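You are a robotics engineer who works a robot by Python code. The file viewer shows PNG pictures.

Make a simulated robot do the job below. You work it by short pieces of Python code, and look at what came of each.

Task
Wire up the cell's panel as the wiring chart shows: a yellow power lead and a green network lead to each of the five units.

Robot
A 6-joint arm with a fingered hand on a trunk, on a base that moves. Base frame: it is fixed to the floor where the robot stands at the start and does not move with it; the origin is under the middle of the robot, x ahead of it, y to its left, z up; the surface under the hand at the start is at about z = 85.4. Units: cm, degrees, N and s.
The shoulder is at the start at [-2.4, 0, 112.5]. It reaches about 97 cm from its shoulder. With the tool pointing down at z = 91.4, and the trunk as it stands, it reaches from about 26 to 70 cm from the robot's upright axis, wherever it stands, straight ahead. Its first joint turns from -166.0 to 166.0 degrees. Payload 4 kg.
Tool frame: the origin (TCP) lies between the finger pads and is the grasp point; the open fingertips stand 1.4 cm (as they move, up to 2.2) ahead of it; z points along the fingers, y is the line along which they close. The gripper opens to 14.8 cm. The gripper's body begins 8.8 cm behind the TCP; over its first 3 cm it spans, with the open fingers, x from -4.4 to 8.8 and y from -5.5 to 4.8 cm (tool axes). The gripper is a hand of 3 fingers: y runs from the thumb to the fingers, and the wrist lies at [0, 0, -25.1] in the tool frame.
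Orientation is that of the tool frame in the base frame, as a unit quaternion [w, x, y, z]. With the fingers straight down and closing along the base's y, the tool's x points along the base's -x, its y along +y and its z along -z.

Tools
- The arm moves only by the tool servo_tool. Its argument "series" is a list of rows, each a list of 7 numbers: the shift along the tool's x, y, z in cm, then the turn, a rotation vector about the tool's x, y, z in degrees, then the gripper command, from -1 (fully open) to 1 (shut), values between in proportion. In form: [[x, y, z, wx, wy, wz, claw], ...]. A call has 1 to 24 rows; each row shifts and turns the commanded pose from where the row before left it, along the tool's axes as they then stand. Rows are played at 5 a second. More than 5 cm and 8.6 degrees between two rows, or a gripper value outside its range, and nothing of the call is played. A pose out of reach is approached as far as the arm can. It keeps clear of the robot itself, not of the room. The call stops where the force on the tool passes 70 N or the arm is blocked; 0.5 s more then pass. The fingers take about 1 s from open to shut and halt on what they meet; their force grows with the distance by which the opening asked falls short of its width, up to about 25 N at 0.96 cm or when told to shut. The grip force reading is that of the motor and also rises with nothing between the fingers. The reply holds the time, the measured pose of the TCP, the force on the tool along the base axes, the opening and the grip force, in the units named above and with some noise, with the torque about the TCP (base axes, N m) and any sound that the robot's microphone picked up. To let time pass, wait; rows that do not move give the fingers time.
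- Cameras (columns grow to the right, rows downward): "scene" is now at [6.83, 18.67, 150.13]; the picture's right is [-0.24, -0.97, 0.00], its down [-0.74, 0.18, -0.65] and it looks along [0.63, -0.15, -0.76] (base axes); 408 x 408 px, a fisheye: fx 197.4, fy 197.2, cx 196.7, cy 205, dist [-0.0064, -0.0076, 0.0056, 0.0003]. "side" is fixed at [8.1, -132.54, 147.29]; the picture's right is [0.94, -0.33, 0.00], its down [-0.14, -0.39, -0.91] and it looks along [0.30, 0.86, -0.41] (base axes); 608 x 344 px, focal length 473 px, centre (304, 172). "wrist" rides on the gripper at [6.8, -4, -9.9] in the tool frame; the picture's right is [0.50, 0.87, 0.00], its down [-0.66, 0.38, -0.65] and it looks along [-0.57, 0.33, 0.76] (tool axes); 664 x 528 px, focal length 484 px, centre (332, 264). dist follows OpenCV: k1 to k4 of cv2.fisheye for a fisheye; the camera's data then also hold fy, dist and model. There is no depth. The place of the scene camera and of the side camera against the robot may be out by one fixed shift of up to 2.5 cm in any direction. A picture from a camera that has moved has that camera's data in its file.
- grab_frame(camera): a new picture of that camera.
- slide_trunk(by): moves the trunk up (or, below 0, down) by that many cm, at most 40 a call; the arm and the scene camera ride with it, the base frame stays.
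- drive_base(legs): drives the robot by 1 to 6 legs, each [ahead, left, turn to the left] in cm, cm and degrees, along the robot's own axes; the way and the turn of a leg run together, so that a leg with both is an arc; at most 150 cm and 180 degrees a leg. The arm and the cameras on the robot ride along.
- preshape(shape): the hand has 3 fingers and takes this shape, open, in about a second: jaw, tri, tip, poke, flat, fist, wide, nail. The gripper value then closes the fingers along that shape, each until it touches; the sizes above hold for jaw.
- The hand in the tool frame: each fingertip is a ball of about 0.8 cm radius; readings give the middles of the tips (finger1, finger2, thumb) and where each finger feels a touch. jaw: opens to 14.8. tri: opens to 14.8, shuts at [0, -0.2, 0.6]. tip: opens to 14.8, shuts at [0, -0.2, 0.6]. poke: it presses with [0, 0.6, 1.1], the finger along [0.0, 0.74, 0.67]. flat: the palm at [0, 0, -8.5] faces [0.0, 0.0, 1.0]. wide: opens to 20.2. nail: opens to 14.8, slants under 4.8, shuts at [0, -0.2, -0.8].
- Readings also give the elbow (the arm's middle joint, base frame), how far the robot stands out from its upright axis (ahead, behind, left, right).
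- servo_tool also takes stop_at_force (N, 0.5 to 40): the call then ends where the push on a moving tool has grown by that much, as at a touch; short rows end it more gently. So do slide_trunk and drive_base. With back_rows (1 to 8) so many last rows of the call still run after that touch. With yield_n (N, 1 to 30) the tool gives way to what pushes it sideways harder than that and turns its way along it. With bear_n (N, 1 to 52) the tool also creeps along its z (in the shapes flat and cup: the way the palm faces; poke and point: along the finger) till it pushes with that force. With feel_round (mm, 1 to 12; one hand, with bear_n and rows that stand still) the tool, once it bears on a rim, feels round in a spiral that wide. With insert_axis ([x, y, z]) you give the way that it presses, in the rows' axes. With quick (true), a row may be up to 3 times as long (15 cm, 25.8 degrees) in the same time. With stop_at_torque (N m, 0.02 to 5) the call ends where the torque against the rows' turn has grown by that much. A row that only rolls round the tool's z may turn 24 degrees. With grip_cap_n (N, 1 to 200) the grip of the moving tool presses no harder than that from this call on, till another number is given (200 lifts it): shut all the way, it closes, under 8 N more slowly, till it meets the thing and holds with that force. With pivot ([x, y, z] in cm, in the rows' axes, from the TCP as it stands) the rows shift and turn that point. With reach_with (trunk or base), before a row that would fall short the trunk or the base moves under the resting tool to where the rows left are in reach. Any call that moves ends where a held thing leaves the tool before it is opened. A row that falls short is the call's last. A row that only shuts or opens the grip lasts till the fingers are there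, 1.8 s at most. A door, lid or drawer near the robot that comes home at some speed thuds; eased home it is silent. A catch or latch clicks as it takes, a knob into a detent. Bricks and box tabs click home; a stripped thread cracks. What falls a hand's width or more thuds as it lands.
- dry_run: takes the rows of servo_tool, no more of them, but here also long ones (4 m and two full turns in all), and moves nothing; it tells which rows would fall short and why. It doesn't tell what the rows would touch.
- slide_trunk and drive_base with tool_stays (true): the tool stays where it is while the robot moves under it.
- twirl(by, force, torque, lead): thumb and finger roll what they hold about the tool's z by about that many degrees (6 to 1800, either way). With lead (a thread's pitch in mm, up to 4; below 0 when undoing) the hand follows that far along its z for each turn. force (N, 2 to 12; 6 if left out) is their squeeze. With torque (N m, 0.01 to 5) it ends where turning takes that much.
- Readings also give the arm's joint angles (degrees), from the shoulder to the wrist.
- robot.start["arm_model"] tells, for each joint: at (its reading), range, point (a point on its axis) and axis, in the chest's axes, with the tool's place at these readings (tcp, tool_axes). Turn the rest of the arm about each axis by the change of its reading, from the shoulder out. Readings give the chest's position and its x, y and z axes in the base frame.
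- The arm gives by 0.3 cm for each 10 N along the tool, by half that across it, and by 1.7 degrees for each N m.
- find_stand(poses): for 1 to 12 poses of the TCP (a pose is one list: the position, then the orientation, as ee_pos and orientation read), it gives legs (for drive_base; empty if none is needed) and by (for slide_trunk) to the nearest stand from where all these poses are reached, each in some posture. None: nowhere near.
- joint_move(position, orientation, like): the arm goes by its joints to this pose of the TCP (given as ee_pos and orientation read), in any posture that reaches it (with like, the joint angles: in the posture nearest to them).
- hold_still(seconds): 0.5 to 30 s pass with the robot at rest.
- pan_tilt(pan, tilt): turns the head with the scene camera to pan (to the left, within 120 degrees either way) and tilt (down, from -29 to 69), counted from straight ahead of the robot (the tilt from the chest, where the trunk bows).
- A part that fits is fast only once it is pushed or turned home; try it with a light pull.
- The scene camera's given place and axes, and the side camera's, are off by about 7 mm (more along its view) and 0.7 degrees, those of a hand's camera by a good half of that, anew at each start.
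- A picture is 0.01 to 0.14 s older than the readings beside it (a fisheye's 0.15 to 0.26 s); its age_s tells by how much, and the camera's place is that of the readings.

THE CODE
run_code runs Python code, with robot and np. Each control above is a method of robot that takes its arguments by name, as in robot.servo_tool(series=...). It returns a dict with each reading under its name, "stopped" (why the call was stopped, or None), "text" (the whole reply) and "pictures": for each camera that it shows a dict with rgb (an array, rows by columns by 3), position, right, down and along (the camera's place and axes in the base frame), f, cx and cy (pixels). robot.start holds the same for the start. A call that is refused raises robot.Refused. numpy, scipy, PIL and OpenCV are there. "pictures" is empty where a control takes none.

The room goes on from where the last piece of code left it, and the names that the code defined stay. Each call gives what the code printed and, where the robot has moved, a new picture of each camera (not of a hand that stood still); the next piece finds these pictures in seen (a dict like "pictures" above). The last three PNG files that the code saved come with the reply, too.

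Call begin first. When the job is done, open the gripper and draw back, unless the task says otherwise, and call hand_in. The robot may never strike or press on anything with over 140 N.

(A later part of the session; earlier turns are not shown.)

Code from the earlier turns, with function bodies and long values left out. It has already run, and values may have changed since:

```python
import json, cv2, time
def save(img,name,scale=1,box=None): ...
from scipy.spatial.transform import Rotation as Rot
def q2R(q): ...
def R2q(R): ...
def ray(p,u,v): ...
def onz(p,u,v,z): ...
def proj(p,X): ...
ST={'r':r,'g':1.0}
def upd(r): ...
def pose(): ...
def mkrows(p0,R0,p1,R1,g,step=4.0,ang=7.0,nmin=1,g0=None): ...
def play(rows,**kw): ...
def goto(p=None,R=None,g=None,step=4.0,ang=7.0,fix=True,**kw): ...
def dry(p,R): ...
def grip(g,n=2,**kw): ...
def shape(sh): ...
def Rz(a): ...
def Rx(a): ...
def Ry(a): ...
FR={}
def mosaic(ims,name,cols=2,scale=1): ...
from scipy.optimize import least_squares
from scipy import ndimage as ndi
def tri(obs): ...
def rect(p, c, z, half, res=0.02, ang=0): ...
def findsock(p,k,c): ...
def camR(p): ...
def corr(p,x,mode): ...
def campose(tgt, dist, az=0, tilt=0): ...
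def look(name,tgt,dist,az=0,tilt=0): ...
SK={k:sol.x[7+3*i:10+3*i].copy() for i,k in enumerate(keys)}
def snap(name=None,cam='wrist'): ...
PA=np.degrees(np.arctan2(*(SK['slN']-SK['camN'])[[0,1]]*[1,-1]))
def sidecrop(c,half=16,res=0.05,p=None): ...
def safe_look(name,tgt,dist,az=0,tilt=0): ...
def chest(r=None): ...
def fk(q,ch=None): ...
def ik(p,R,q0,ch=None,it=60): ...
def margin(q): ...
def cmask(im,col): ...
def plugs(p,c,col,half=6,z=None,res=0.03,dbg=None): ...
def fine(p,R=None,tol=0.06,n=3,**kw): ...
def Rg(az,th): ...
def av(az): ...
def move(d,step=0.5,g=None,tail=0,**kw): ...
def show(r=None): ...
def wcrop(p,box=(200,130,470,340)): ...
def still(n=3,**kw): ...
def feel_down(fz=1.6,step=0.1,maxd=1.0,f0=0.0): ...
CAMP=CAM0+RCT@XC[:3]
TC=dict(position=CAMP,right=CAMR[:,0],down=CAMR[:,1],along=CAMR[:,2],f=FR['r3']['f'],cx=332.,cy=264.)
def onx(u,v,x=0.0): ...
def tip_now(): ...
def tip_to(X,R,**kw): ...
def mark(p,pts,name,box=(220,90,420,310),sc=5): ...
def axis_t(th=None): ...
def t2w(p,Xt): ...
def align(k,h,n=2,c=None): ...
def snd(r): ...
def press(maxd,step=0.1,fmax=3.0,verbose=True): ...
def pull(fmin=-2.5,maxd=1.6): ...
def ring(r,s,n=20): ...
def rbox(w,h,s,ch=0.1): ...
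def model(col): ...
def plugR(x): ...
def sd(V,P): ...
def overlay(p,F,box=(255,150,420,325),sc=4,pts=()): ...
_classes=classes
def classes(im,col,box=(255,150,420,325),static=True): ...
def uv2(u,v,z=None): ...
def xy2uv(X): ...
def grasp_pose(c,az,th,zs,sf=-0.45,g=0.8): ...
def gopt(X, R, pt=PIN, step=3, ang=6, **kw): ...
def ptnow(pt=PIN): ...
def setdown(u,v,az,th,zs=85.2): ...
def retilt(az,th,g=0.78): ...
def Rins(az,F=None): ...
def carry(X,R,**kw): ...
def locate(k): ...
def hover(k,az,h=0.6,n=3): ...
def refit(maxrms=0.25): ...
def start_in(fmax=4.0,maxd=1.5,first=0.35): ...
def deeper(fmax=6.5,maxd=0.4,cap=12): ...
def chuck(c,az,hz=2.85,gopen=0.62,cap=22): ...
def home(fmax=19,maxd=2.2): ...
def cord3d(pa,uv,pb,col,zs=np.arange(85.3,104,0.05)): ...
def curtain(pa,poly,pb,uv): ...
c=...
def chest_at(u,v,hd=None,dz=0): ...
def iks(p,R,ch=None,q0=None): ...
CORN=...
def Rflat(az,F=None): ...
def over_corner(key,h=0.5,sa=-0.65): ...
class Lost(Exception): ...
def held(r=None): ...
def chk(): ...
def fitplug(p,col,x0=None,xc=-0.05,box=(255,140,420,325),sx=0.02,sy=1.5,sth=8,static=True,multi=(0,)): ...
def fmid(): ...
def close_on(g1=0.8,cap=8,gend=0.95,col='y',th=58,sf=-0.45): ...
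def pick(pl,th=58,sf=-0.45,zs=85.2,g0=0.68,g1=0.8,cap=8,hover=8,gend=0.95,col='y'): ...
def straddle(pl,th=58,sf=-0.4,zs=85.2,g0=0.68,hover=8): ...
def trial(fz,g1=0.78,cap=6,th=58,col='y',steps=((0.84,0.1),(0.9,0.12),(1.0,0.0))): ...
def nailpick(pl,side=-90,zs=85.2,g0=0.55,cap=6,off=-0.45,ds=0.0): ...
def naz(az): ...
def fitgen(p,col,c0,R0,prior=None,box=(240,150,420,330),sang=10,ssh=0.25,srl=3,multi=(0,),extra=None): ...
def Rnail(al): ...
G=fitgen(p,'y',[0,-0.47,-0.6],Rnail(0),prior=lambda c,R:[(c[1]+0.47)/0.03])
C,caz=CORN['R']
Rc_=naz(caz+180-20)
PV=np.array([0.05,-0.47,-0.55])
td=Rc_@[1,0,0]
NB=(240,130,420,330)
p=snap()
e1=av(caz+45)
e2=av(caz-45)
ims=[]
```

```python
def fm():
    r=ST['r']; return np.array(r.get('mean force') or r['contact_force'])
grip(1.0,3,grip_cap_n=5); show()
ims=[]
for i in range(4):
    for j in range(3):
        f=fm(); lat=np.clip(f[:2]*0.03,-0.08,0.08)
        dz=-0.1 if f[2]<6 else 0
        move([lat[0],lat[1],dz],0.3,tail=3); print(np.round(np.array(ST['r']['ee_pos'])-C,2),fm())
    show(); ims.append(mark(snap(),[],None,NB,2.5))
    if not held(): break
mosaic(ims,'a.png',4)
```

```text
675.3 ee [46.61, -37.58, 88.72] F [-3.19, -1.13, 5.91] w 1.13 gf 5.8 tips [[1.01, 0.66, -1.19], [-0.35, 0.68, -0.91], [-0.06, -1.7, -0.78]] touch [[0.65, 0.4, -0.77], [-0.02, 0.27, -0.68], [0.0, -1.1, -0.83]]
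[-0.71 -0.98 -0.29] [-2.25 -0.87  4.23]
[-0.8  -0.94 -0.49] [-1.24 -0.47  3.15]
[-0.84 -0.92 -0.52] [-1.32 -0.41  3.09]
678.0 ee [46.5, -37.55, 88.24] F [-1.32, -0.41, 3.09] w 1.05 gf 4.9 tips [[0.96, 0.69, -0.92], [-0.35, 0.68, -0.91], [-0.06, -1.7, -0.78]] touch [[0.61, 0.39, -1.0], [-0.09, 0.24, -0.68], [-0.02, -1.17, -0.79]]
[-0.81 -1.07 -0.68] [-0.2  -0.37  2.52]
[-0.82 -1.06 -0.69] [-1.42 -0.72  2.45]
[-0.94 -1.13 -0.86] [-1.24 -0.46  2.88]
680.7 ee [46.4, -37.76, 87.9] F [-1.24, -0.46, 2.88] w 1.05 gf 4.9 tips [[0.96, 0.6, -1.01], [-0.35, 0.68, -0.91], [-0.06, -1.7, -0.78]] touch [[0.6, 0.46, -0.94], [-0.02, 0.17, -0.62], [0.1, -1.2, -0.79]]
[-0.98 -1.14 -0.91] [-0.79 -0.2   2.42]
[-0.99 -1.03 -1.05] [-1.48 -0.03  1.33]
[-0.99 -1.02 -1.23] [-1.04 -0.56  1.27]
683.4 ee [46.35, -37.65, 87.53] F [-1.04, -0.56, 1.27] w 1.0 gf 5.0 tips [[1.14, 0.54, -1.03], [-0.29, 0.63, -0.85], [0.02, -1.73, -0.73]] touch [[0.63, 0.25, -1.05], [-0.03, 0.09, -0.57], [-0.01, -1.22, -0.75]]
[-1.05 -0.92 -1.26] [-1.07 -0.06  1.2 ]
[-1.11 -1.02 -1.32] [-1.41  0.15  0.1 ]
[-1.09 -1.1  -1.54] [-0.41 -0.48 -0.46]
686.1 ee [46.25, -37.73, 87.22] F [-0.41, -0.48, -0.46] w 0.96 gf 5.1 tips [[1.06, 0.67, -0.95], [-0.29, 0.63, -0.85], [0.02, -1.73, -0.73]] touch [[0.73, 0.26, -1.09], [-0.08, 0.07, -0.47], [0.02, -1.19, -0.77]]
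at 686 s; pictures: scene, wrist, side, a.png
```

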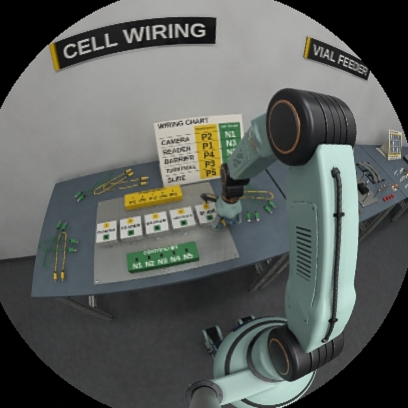

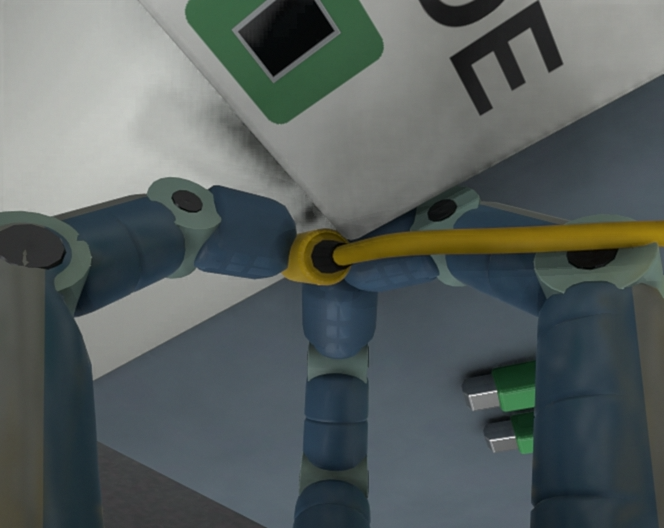

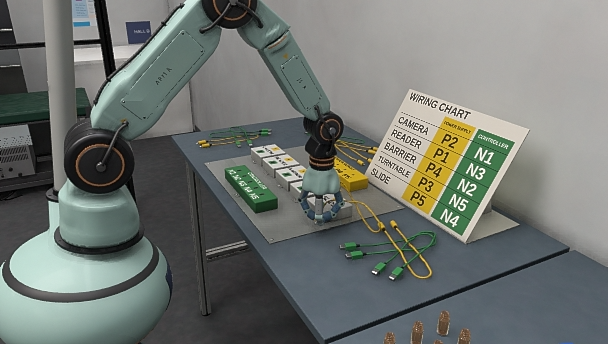

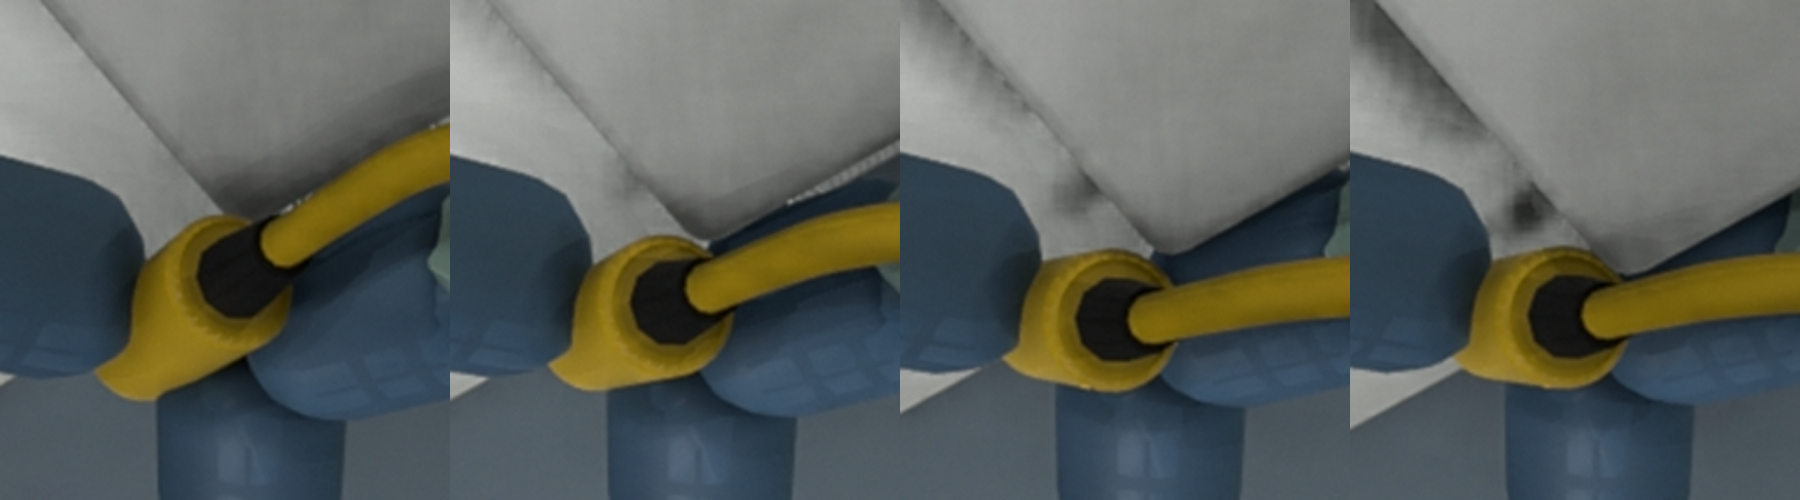

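```python
ims=[]
move([0,0,0.3],0.15,tail=1)
for i in range(4):
    for j in range(2):
        move(0.12*td+[0,0,0.02],0.3,tail=3); print(np.round(Rc_.T@(C-ptnow(PV)),2),Rc_.T@fm())
    show(); ims.append(mark(snap(),[],None,NB,2.5))
    if not held() or np.linalg.norm(fm())>4: break
mosaic(ims,'a.png',4)
```

```text
[ 1.45  0.19 -0.66] [-1.99 -0.92  0.51]
[ 1.21  0.22 -0.65] [-2.61 -1.28 -0.04]
688.6 ee [46.41, -37.52, 87.56] F [-2.89, -0.33, 0.04] w 0.97 gf 4.5 tips [[1.09, 0.6, -0.92], [-0.43, 0.6, -0.94], [0.02, -1.73, -0.73]] touch [[0.57, 0.35, -0.99], [-0.07, 0.01, -0.5], [0.01, -1.21, -0.67]]
[ 1.21  0.22 -0.66] [-1.62 -0.99 -0.7 ]
[ 1.1   0.21 -0.61] [-3.18 -1.08 -1.1 ]
690.4 ee [46.51, -37.46, 87.6] F [-3.26, -0.81, 1.1] w 0.97 gf 5.2 tips [[1.09, 0.6, -0.92], [-0.43, 0.6, -0.94], [0.02, -1.73, -0.73]] touch [None, [-0.11, 0.15, -0.56], [0.06, -1.21, -0.79]]
[ 0.97  0.26 -0.69] [-3.5  -1.13 -1.44]
[ 0.98  0.32 -0.52] [-4.   -1.43 -1.02]
692.2 ee [46.55, -37.31, 87.69] F [-4.14, -0.95, 1.02] w 0.98 gf 5.6 tips [[0.87, 0.63, -1.07], [-0.43, 0.6, -0.94], [0.02, -1.73, -0.73]] touch [None, [-0.05, 0.18, -0.78], [-0.02, -1.19, -0.76]]
at 692 s; pictures: scene, wrist, side, a.png
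```

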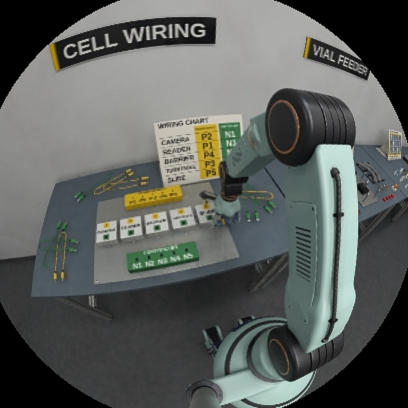

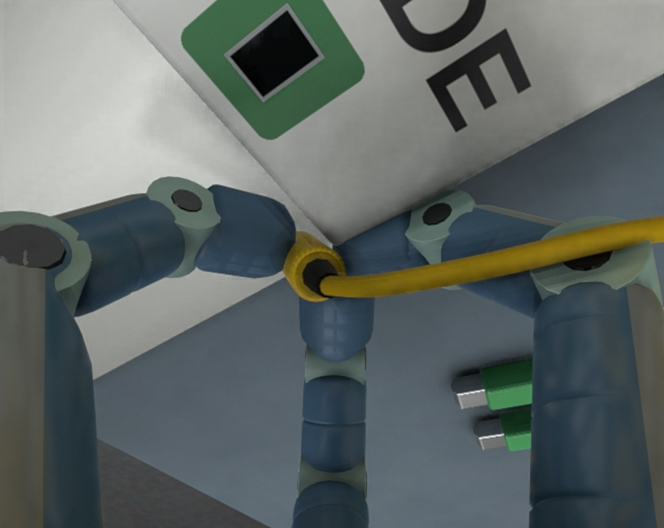

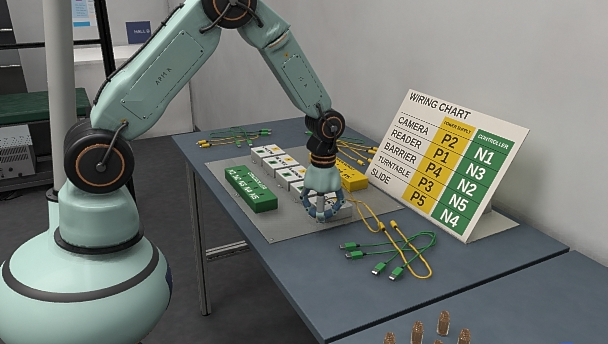

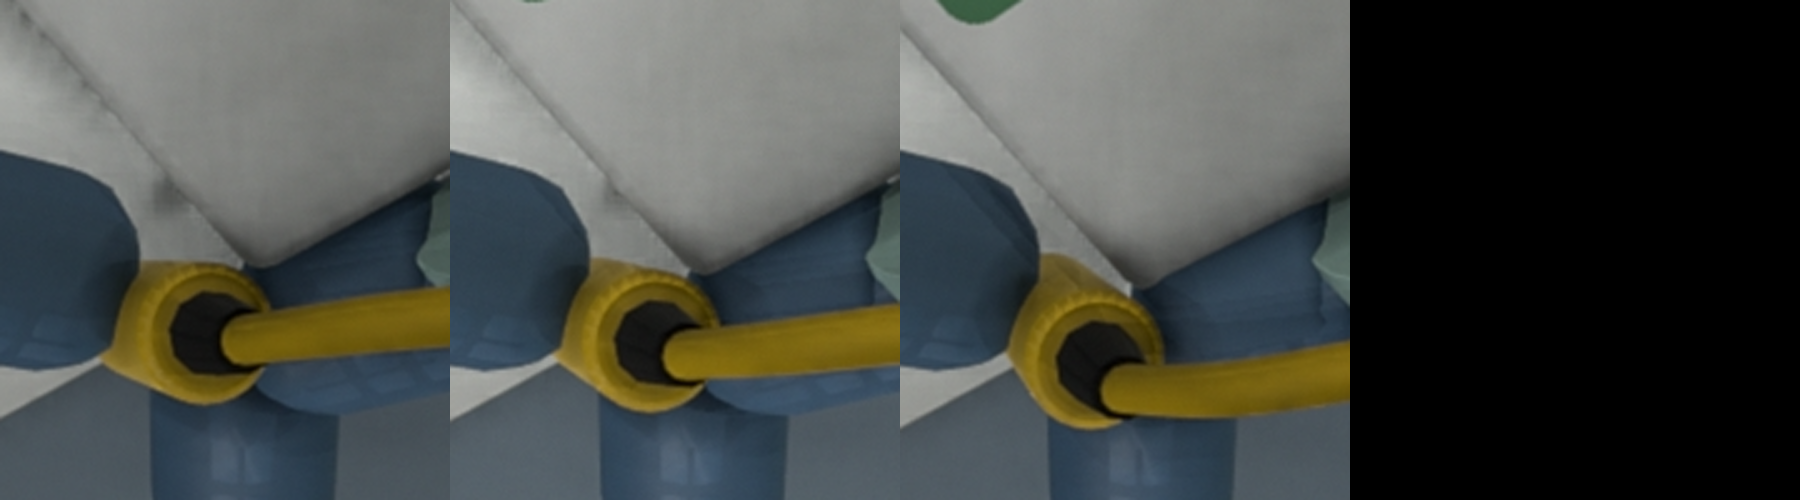

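```python
move(-0.8*td+[0,0,0.3],0.2,tail=2); show()
move(-1.0*td+[0,0,2.5],0.5,tail=2); show()
def fitnail(al,c0=(0,-0.45,-0.2),col='y',R0=None,**kw):
    p=snap('n1'); t=ST['r']['touch']
    G=fitgen(p,col,c0,Rnail(al) if R0 is None else R0,sang=15,**kw); ST['F']=G
    a=G['R'][:,2]; print('c',G['x'][:3],'axis',a,'off z %.1f'%np.degrees(np.arccos(a[2])),'tip',G['tip'],'rms %.2f'%G['rms'])
    return overlay(p,G,(240,150,420,330),3)
ims=[fitnail(72)]
grip(1.0,4,grip_cap_n=12); show(); ims.append(fitnail(72))
mosaic(ims,'a.png'); save(sidecrop(pose()[0]+[0,0,2],7,0.025),'b.png')
```

```text
693.9 ee [46.21, -37.78, 87.78] F [-0.39, 0.43, -0.07] w 0.98 gf 4.7 tips [[1.01, 0.61, -0.98], [-0.43, 0.6, -0.94], [0.02, -1.73, -0.73]] touch [[0.66, 0.26, -0.99], [-0.13, 0.1, -0.72], [0.05, -1.22, -0.65]]
695.6 ee [45.41, -38.21, 90.46] F [0.1, -0.17, 0.28] w 0.98 gf 4.8 tips [[1.01, 0.61, -0.98], [-0.43, 0.6, -0.94], [0.02, -1.73, -0.73]] touch [[0.57, 0.25, -1.0], [-0.09, 0.16, -0.76], [0.03, -1.23, -0.66]]
c [ 0.68  0.09 -1.55] axis [-0.45 -0.56  0.69] off z 46.0 tip [-0.32 -1.16 -0.  ] rms 0.36
696.5 ee [45.41, -38.2, 90.46] F [0.32, -0.01, -0.02] w 0.8 gf 12.3 tips [[0.89, 0.64, -1.05], [-0.31, 0.62, -0.85], [-0.03, -1.63, -0.7]] touch [[0.46, 0.29, -0.93], [0.07, 0.27, -0.75], [-0.03, -1.12, -0.71]]
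c [ 0.77  0.09 -1.66] axis [-0.45 -0.55  0.71] off z 44.9 tip [-0.23 -1.13 -0.08] rms 0.35
at 697 s; pictures: scene, wrist, side, a.png, b.png
```

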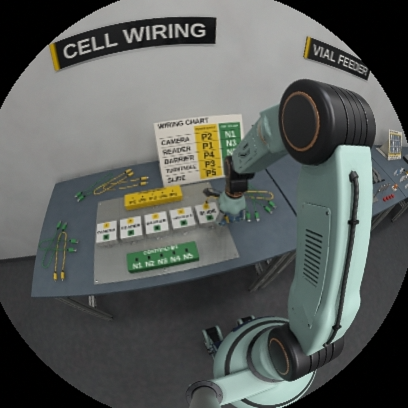

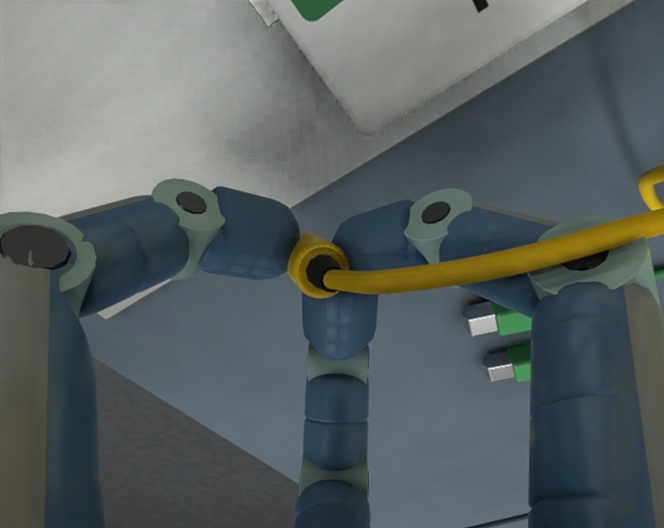

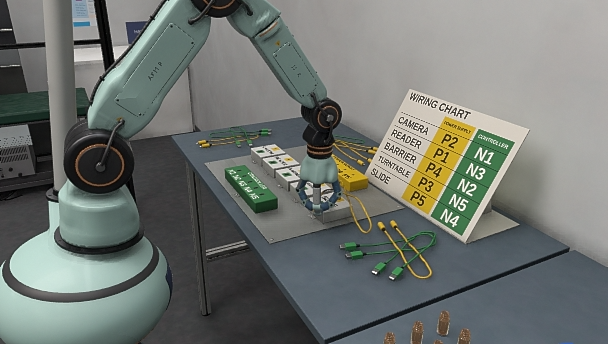

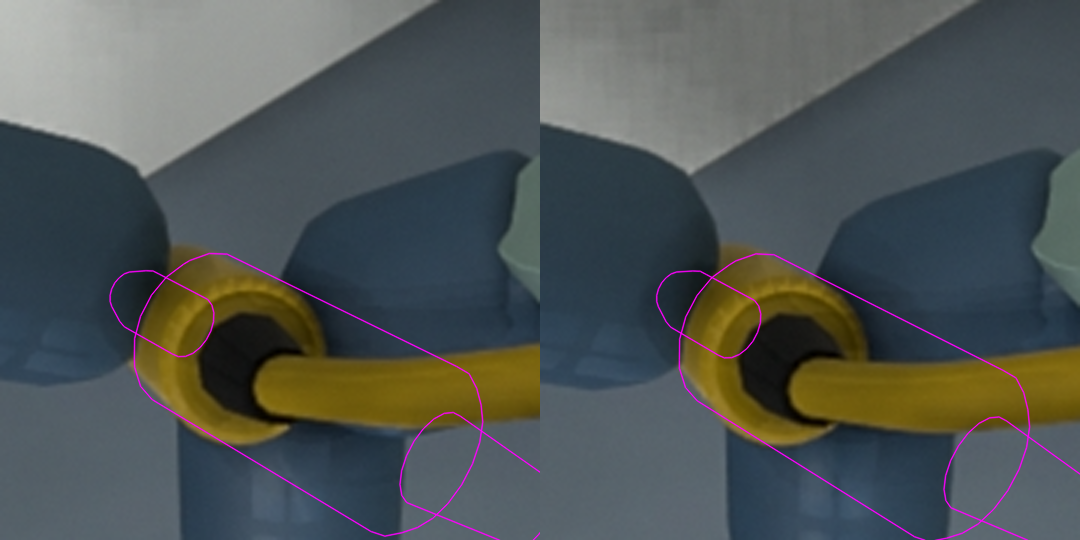

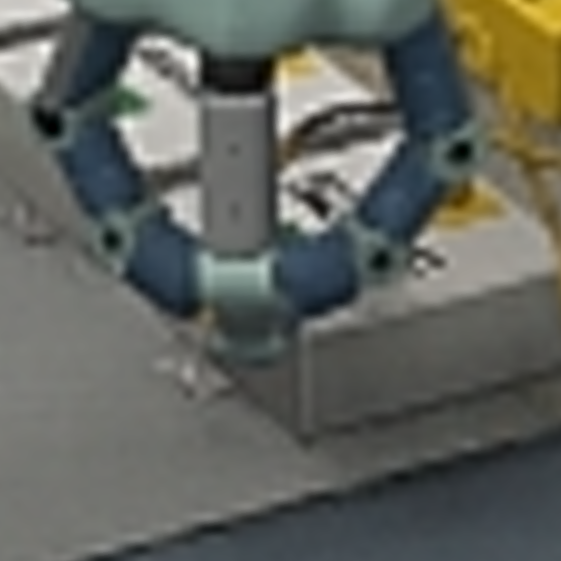

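```python
grip(1.0,2,grip_cap_n=5); move([0,0,1.5],0.7)
Rn=naz(180+PA); nd=av(180+PA)
im,X=rect(FR['t3'],uv2(35.4,-28),88.76,3,0.015,ang=PA); cv2.drawMarker(im,(200,200),(255,0,0),cv2.MARKER_CROSS,16,1)
W=uv2(35.4,-28.5,88.76)
goto(uv2(38.5,-38,92),Rn,step=2); chk()
goto(W-2.6*nd+[0,0,2.5],Rn,step=2); fine(W-2.4*nd+[0,0,0.72],Rn,step=0.5); chk()
ims=[im,mark(snap(),[(W,(255,0,0))],None,NB,2)]
for i in range(3):
    for j in range(4):
        move(0.15*nd,0.3,tail=3); print('%.2f'%((W-pose()[0])@nd),Rn.T@fm(),end='; ')
        if np.linalg.norm(fm())>4: break
    show(); ims.append(mark(snap(),[],None,NB,2))
    if not held() or np.linalg.norm(fm())>4: break
mosaic(ims,'a.png',5)
```

```text
2.11 [-0.15 -0.26  0.04]; 2.12 [-0.06  0.02 -0.02]; 1.85 [-0.28  0.09 -0.28]; 1.83 [ 0.03 -0.32  0.17]; 707.7 ee [40.67, -23.15, 89.46] F [-0.01, 0.32, -0.17] w 0.79 gf 5.0 tips [[1.02, 0.59, -0.93], [-0.34, 0.62, -0.83], [-0.02, -1.77, -0.72]] touch [[0.6, 0.29, -0.98], [-0.09, 0.19, -0.68], [-0.01, -1.13, -0.69]]
1.62 [ 0.04 -0.17 -0.02]; 1.53 [-0.07  0.1   0.11]; 1.28 [-0.07  0.05  0.2 ]; 1.20 [-0.13 -0.26  0.3 ]; 711.3 ee [40.05, -23.24, 89.57] F [-0.16, 0.24, -0.3] w 0.79 gf 4.9 tips [[1.02, 0.59, -0.93], [-0.34, 0.62, -0.83], [-0.02, -1.77, -0.72]] touch [[0.65, 0.26, -1.05], [-0.03, 0.23, -0.69], [-0.05, -1.08, -0.65]]
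0.98 [0.31 0.08 0.01]; 1.03 [ 1.85 -0.05 -0.33]; 0.80 [ 2.62  0.3  -0.41]; 0.58 [ 2.62 -0.38 -0.57]; 714.9 ee [39.45, -23.47, 89.6] F [2.55, 0.73, 0.57] w 0.8 gf 5.1 tips [[1.02, 0.59, -0.93], [-0.34, 0.62, -0.83], [-0.02, -1.77, -0.72]] touch [[0.51, 0.3, -0.95], [-0.05, 0.22, -0.64], [-0.04, -1.08, -0.69]]
at 715 s; pictures: scene, wrist, side
```

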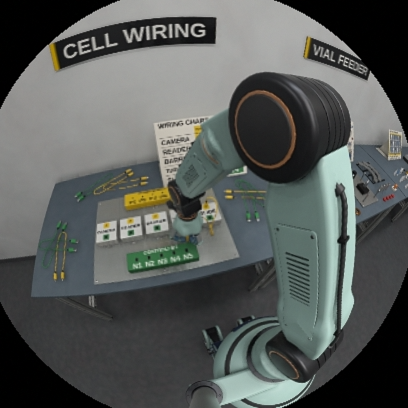

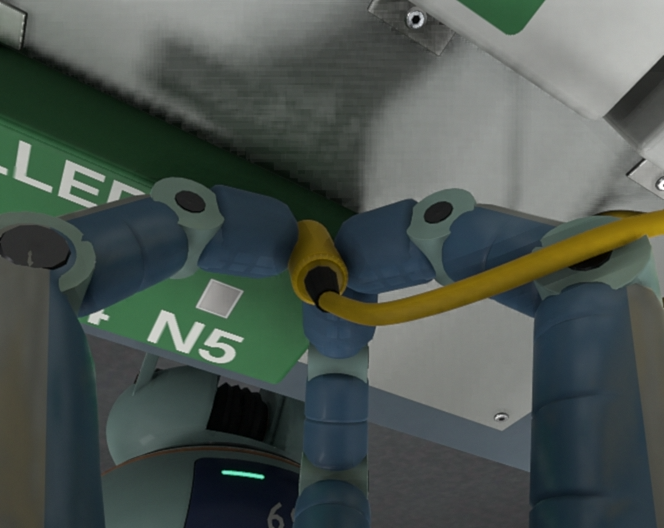

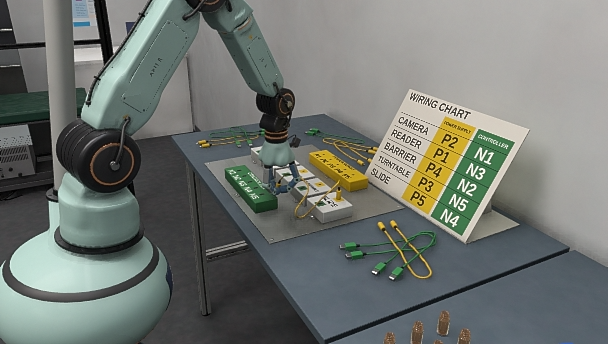

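```python
ims=[]
for i in range(3):
    for j in range(2):
        move(0.13*nd,0.3,tail=3); print('%.2f'%((W-pose()[0])@nd),Rn.T@fm(),end='; ')
    show(); ims.append(mark(snap(),[],None,NB,2.5))
    if not held() or np.linalg.norm(fm())>4.5: break
move(-0.6*nd,0.2,tail=2); move([0,0,2.0],0.5,tail=2); show(); ims.append(mark(snap(),[],None,NB,2.5))
mosaic(ims,'b.png',4)
```

```text
0.54 [ 1.33 -0.03  0.04]; 0.35 [ 0.96 -0.07 -0.06]; 719.4 ee [39.21, -23.37, 89.36] F [0.94, 0.2, 0.06] w 0.88 gf 4.1 tips [[1.03, 0.64, -0.9], [-0.34, 0.62, -0.83], [-0.02, -1.77, -0.72]] touch [[0.69, 0.18, -0.97], [-0.02, 0.12, -0.54], [0.13, -1.01, -0.66]]
0.27 [ 1.26  0.37 -0.51]; 0.08 [ 1.67 -0.34  0.15]; 721.2 ee [38.94, -23.45, 89.58] F [1.61, 0.56, -0.15] w 0.88 gf 3.5 tips [[1.03, 0.64, -0.9], [-0.34, 0.62, -0.83], [-0.02, -1.58, -0.74]] touch [[0.7, 0.25, -0.99], [-0.02, 0.07, -0.72], [0.1, -1.06, -0.66]]
0.04 [ 1.77  0.14 -0.06]; -0.22 [ 1.95  0.6  -0.41]; 723.2 ee [38.63, -23.39, 89.57] F [2.01, -0.34, 0.41] w 0.77 gf 3.0 tips [[1.1, 0.7, -0.9], [-0.27, 0.52, -0.81], [-0.02, -1.58, -0.74]] touch [[0.8, 0.12, -0.58], [0.19, 0.12, -0.82], [0.22, -1.14, -0.56]]
725.6 ee [39.35, -23.3, 91.45] F [-0.28, -0.17, -0.46] w 0.71 gf 3.2 tips [[1.1, 0.7, -0.9], [-0.27, 0.52, -0.81], [-0.02, -1.58, -0.74]] touch [[0.77, 0.2, -0.88], [0.01, -0.02, -0.5], [0.18, -1.07, -0.61]]
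at 726 s; pictures: scene, wrist, side, b.png
```

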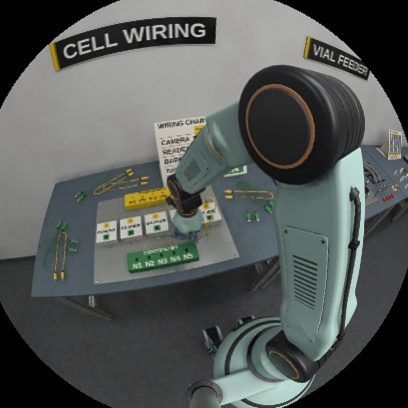

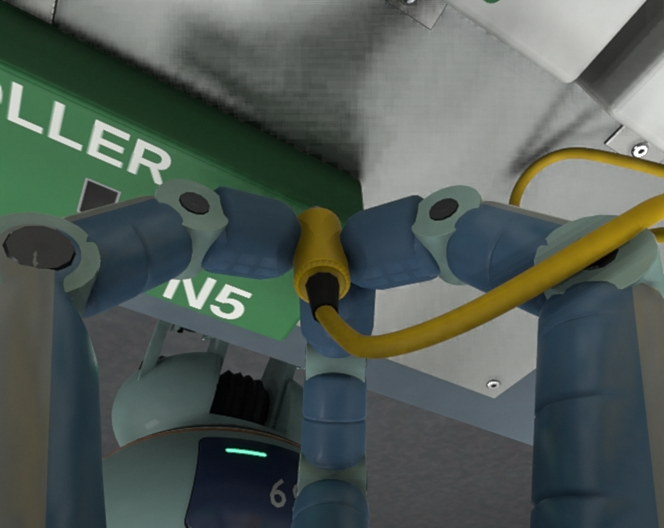

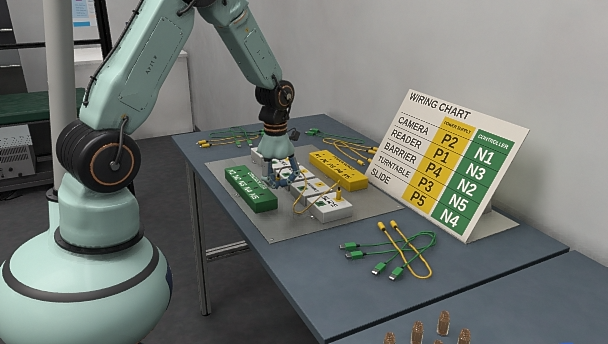

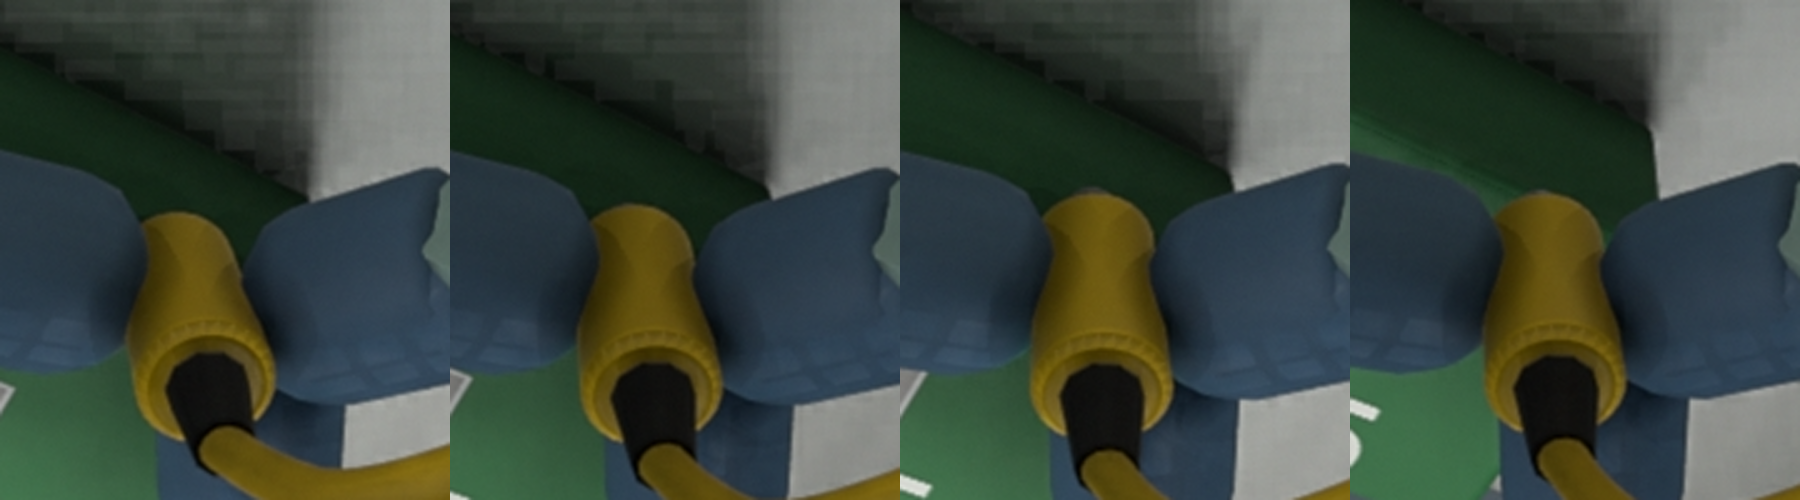

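```python
move([1.5,-3,0],1)
ims=[]
for cap in (8,14,20,25):
    grip(1.0,3,grip_cap_n=cap); show(); chk()
    ims.append(fitnail(92,(0.2,-0.45,-0.3),prior=lambda c,R:[(c[2]+0.3)/0.05]))
mosaic(ims,'a.png',4,0.8)
```

```text
727.4 ee [40.77, -26.41, 91.62] F [-0.42, 0.14, 0.01] w 0.7 gf 5.5 tips [[1.1, 0.7, -0.9], [-0.27, 0.52, -0.81], [-0.02, -1.58, -0.74]] touch [[0.81, 0.15, -0.75], [-0.01, 0.0, -0.46], [0.31, -1.14, -0.49]]
c [ 0.13 -0.22 -0.27] axis [-0.13 -0.03  0.99] off z 8.0 tip [-0.17 -0.3   1.93] rms 0.19
728.1 ee [40.77, -26.41, 91.62] F [-0.11, 0.06, -0.08] w 0.71 gf 9.8 tips [[1.1, 0.7, -0.9], [-0.27, 0.52, -0.81], [-0.02, -1.58, -0.74]] touch [[0.8, 0.14, -0.48], [-0.15, -0.02, -0.38], [0.31, -1.13, -0.38]]
c [ 0.11 -0.23 -0.28] axis [-0.13 -0.03  0.99] off z 7.7 tip [-0.18 -0.3   1.93] rms 0.17
728.8 ee [40.77, -26.41, 91.62] F [0.12, -0.24, -0.16] w 0.68 gf 14.2 tips [[0.97, 0.68, -0.96], [-0.27, 0.52, -0.81], [-0.02, -1.58, -0.74]] touch [[0.78, 0.06, -0.34], [-0.09, 0.01, -0.25], [0.34, -1.16, -0.29]]
c [ 0.12 -0.24 -0.28] axis [-0.14 -0.03  0.99] off z 8.0 tip [-0.19 -0.3   1.92] rms 0.19
729.5 ee [40.77, -26.41, 91.62] F [-0.02, -0.25, -0.41] w 0.6 gf 17.5 tips [[0.97, 0.68, -0.96], [-0.27, 0.52, -0.81], [-0.02, -1.58, -0.74]] touch [[0.76, 0.05, -0.22], [-0.23, 0.02, -0.21], [0.37, -1.14, -0.13]]
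c [ 0.12 -0.24 -0.28] axis [-0.13 -0.03  0.99] off z 7.9 tip [-0.18 -0.3   1.93] rms 0.18
at 730 s; pictures: scene, wrist, side, a.png
```

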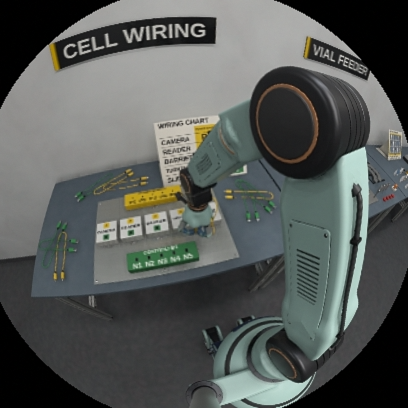

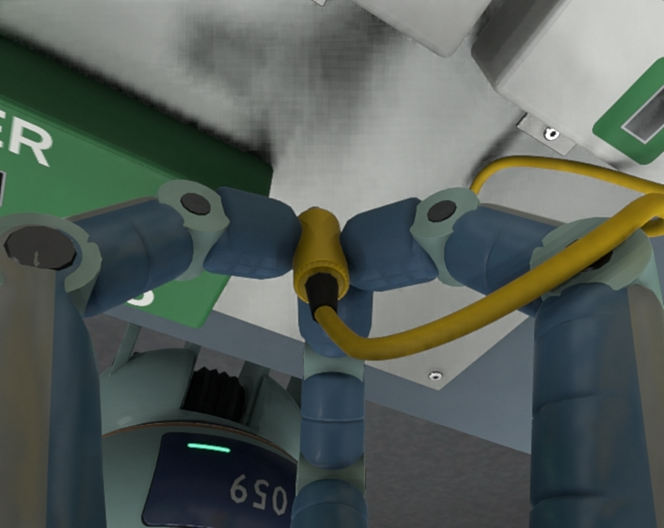

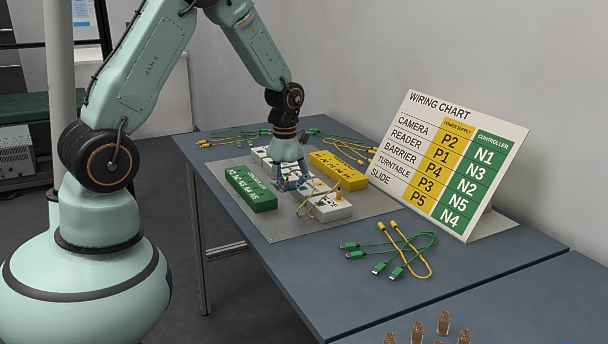

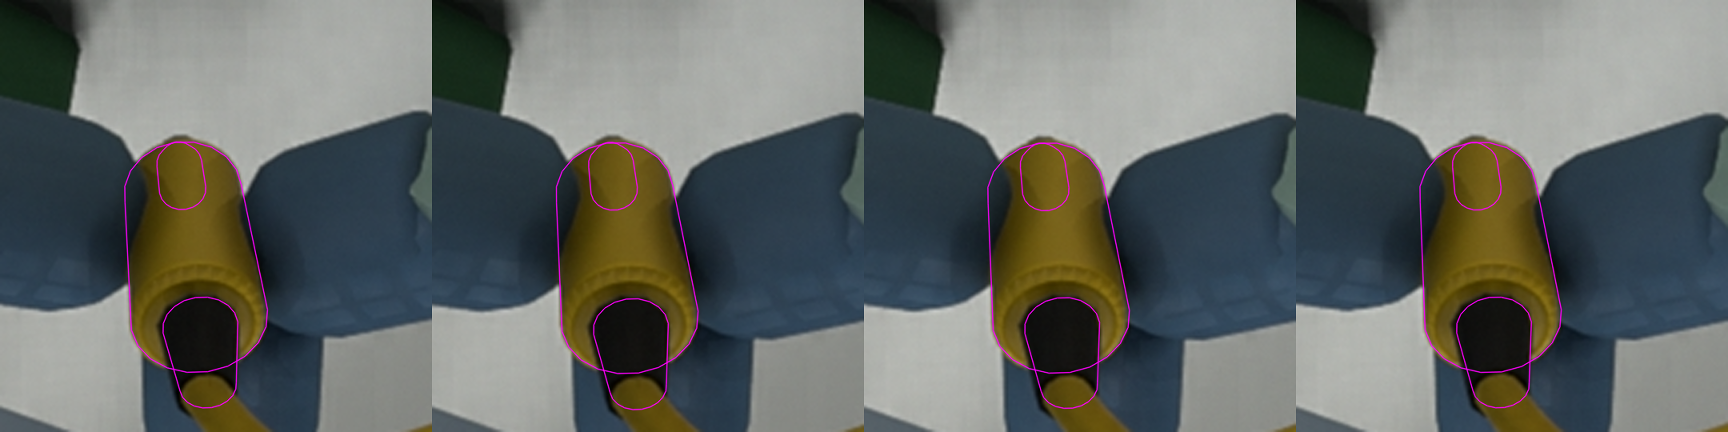

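```python
def Rup(R0,F=None):
    # nearest orientation to R0 in which the plug points straight down
    F=F or ST['F']; a=R0@F['R'][:,2]; dn=np.array([0,0,-1.]); ax=np.cross(a,dn); s_=np.linalg.norm(ax)
    return R0 if s_<1e-6 else Rot.from_rotvec(ax/s_*np.arctan2(s_,a@dn)).as_matrix()@R0
F=ST['F']; a=np.array([-0.09,-0.02,1]);a/=np.linalg.norm(a)
F['R']=Rup(np.diag([1,-1,-1.]),dict(R=F['R'])).T@np.diag([1,-1,-1.])@F['R'] if False else Rot.align_vectors([a],[F['R'][:,2]])[0].as_matrix()@F['R']
F['x'][:3]+=np.array([0.57,-0.3,-0.76])*0.3; F['tip']=F['x'][:3]+2.225*a; print(F['x'][:3],F['tip'])
R=Rup(Rn)
move([0,0,8],2); chk()
carry(uv2(50,-28,99),R); chk()
carry(SK['P5']+[0,0,4],R); chk(); fine(SK['P5']+[0,0,1.5]-R@F['tip'],R)
p,c=locate('P5'); print(c-SK['P5'] if c is not None else None)
save(overlay(p,F,(240,110,420,330),3,[(c,(255,0,0)),(np.r_[t2w(p,F['tip'])[:2],88.76],(0,255,255))]),'a.png')
```

```text
[ 0.29 -0.33 -0.5 ] [ 0.09 -0.37  1.71]
STOPPED: stopped in row 4: the held thing left the tool; the commanded pose is now the measured one
732.0 ee [46.45, -24.13, 100.08] F [-0.1, 0.4, -0.1] w 0.0 gf 11.9 tips [[0.87, 0.48, -0.58], [-0.39, 0.31, -0.71], [-0.01, -0.92, -0.61]] touch None
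Traceback (most recent call last):
  File "code75", line 11, in <module>
    carry(uv2(50,-28,99),R); chk()
                             ~~~^^
  File "code59", line 6, in chk
    if not held(): show(); raise Lost('plug not held')
                           ^^^^^^^^^^^^^^^^^^^^^^^^^^^
Lost: plug not held
at 732 s; pictures: scene, wrist, side
```

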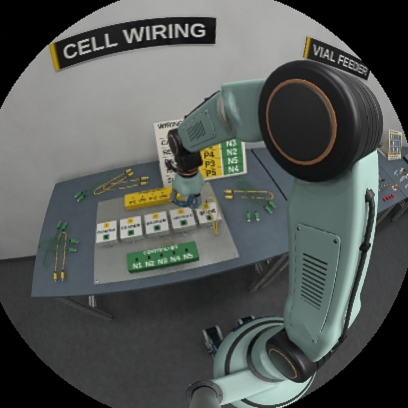

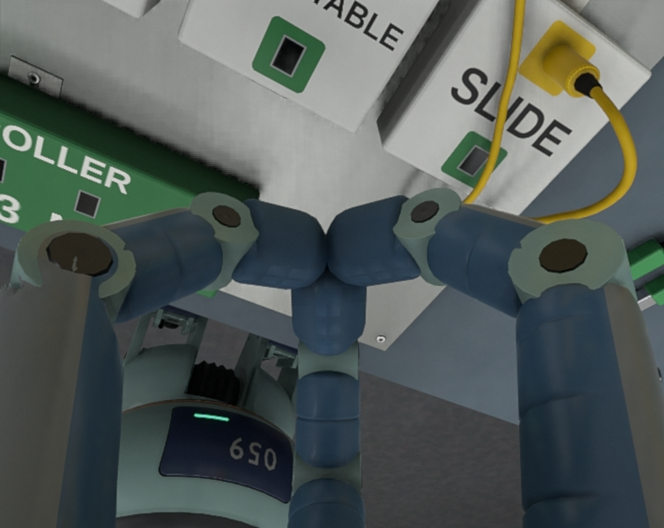

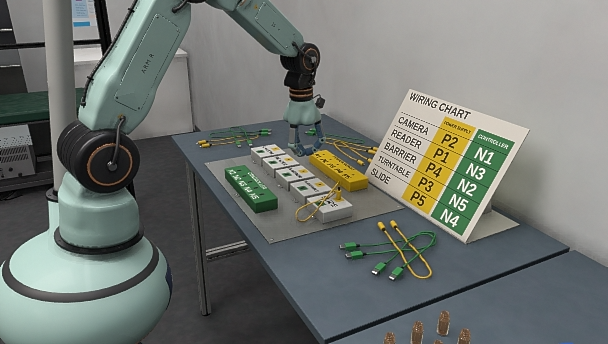

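```python
move([0,0,6],2); shape('nail'); grip(-0.8,grip_cap_n=5)
safe_look('m1',uv2(48,-38,87),30,15,0)
im,X=rect(FR['m1'],uv2(48,-39),86.2,(15,15),0.04,ang=PA); save(im,'a.png')
pls=plugs(FR['m1'],uv2(56,-38),'y',half=10,z=86.2); print([(xy2uv(p['c']),p['az'],p['L'],p['W']) for p in pls])
save(sidecrop(uv2(48,-39,88),14,0.04),'b.png')
```

```text
m1 would fall short: row 2 (row 2: the arm can't take that pose from this posture; short by 0.6 cm and 3.0 degrees; another posture of the arm reaches the last pose; with reach_with the robot looks for a place from which the rows are in reach)
[(array([ 48.4 , -39.58]), 85.9640385148229, 2.95, 2.62), (array([ 48.42, -28.58]), -101.74312422712784, 2.82, 2.54)]
at 735 s; pictures: scene, wrist, side, a.png, b.png
```

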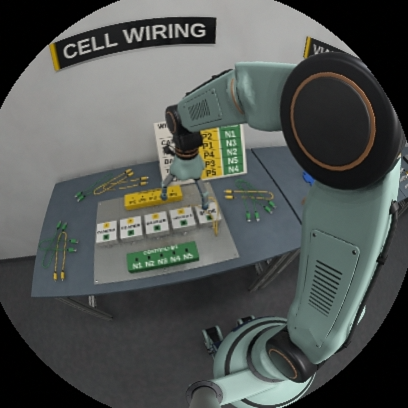

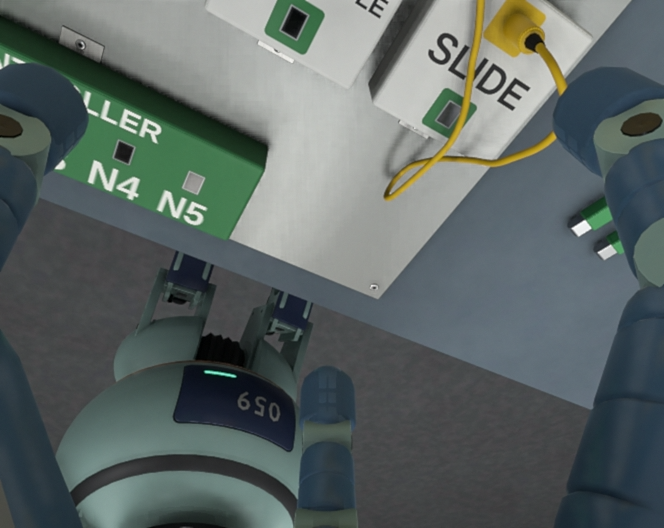

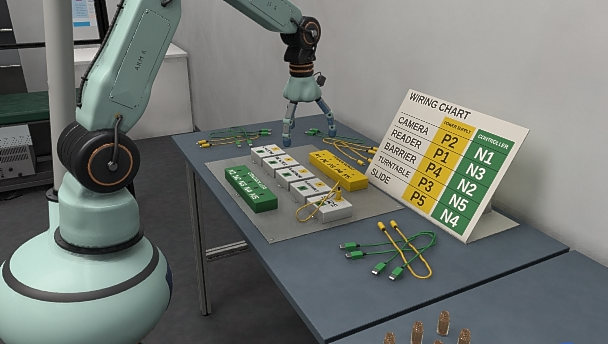

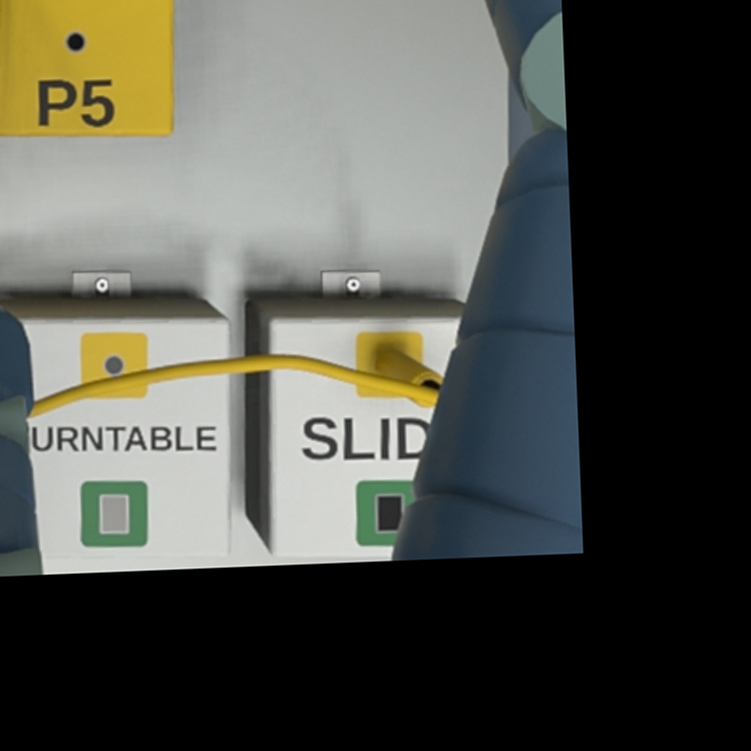

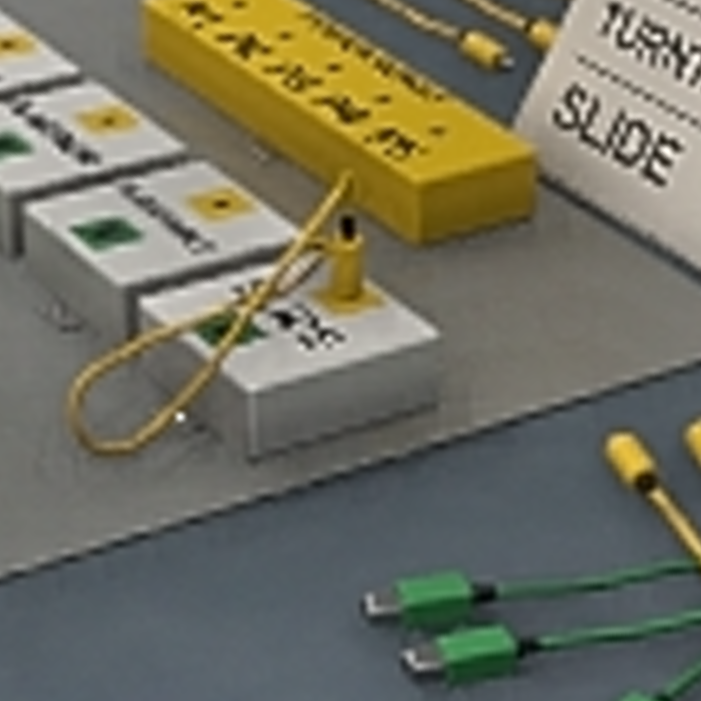

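```python
def path_ok(p,R,n=8,q0=None,p0=None,R0=None,ch=None):
    if p0 is None: p0,R0=pose()
    q=np.array(q0 if q0 is not None else ST['r']['joint angles'],float); rv=Rot.from_matrix(R0.T@R).as_rotvec(); m=999; jump=0; m5=999
    for i in range(1,n+1):
        qn,e=ik(p0+(np.array(p)-p0)*i/n,R0@Rot.from_rotvec(rv*i/n).as_matrix(),q,ch,it=40)
        if e>0.2: return -1,q,999
        jump=max(jump,np.abs(qn-q).max()); q=qn; m=min(m,margin(q)); m5=min(m5,q[5])
    return min(m,m5-5),q,jump
def view(name,tgt,dist=28,azs=None,tilts=(-12,-22),zmin=None):
    p0,R0=pose(); best=None
    for tilt in tilts:
        for az in (azs if azs is not None else range(0,360,30)):
            p,R=campose(tgt,dist,az,tilt)
            ang=np.degrees(Rot.from_matrix(R0.T@R).magnitude())
            if ang>170: continue
            m,q,j=path_ok(p,R,n=max(3,int(ang/15)))
            if m<6 or j>40: continue
            sc=ang+abs(tilt)*3
            if best is None or sc<best[0]: best=(sc,az,tilt)
    if best is None: raise Lost('no view')
    p,R=campose(tgt,dist,best[1],best[2])
    if p0[2]<p[2]-1: goto([p0[0],p0[1],min(p[2],p0[2]+8)])
    goto(p,R); still(2); return snap(name)
def topview(name,c,half=14,z=86.2,res=0.04,fn='a.png'):
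    im,X=rect(FR[name],c,z,half,res,ang=PA); u0,v0=xy2uv(np.array(c)); im=im.copy(); n=im.shape[0]
    for k in range(int(np.ceil((u0-half)/5))*5,int(u0+half)+1,5):
        y=int((u0+half-k)/res); cv2.line(im,(0,y),(8,y),(255,0,0),1); cv2.putText(im,str(k),(10,y+4),0,0.4,(255,0,0),1)
    for k in range(int(np.ceil((v0-half)/5))*5,int(v0+half)+1,5):
        x=int((v0+half-k)/res); cv2.line(im,(x,0),(x,8),(255,0,0),1); cv2.putText(im,str(k),(x-10,20),0,0.4,(255,0,0),1)
    if fn: save(im,fn)
    return im
def plist(name,c,col,half=12,z=None):
    z=z or (85.9 if col=='y' else 85.8)
    L=[p for p in plugs(FR[name],c,col,half=half,z=z) if p['W']<2.2]
    for p in L: print('  plug',np.round(xy2uv(p['c']),2),'az %.1f'%p['az'],p['L'],p['W'])
    return L
view('m1',uv2(51,-35,87),30)
topview('m1',uv2(50,-36),12); pls=plist('m1',uv2(55,-35),'y',z=86.2)
```

```text
plug [ 52.49 -30.27] az 77.3 2.45 1.44
at 737 s; pictures: scene, wrist, side, a.png
```

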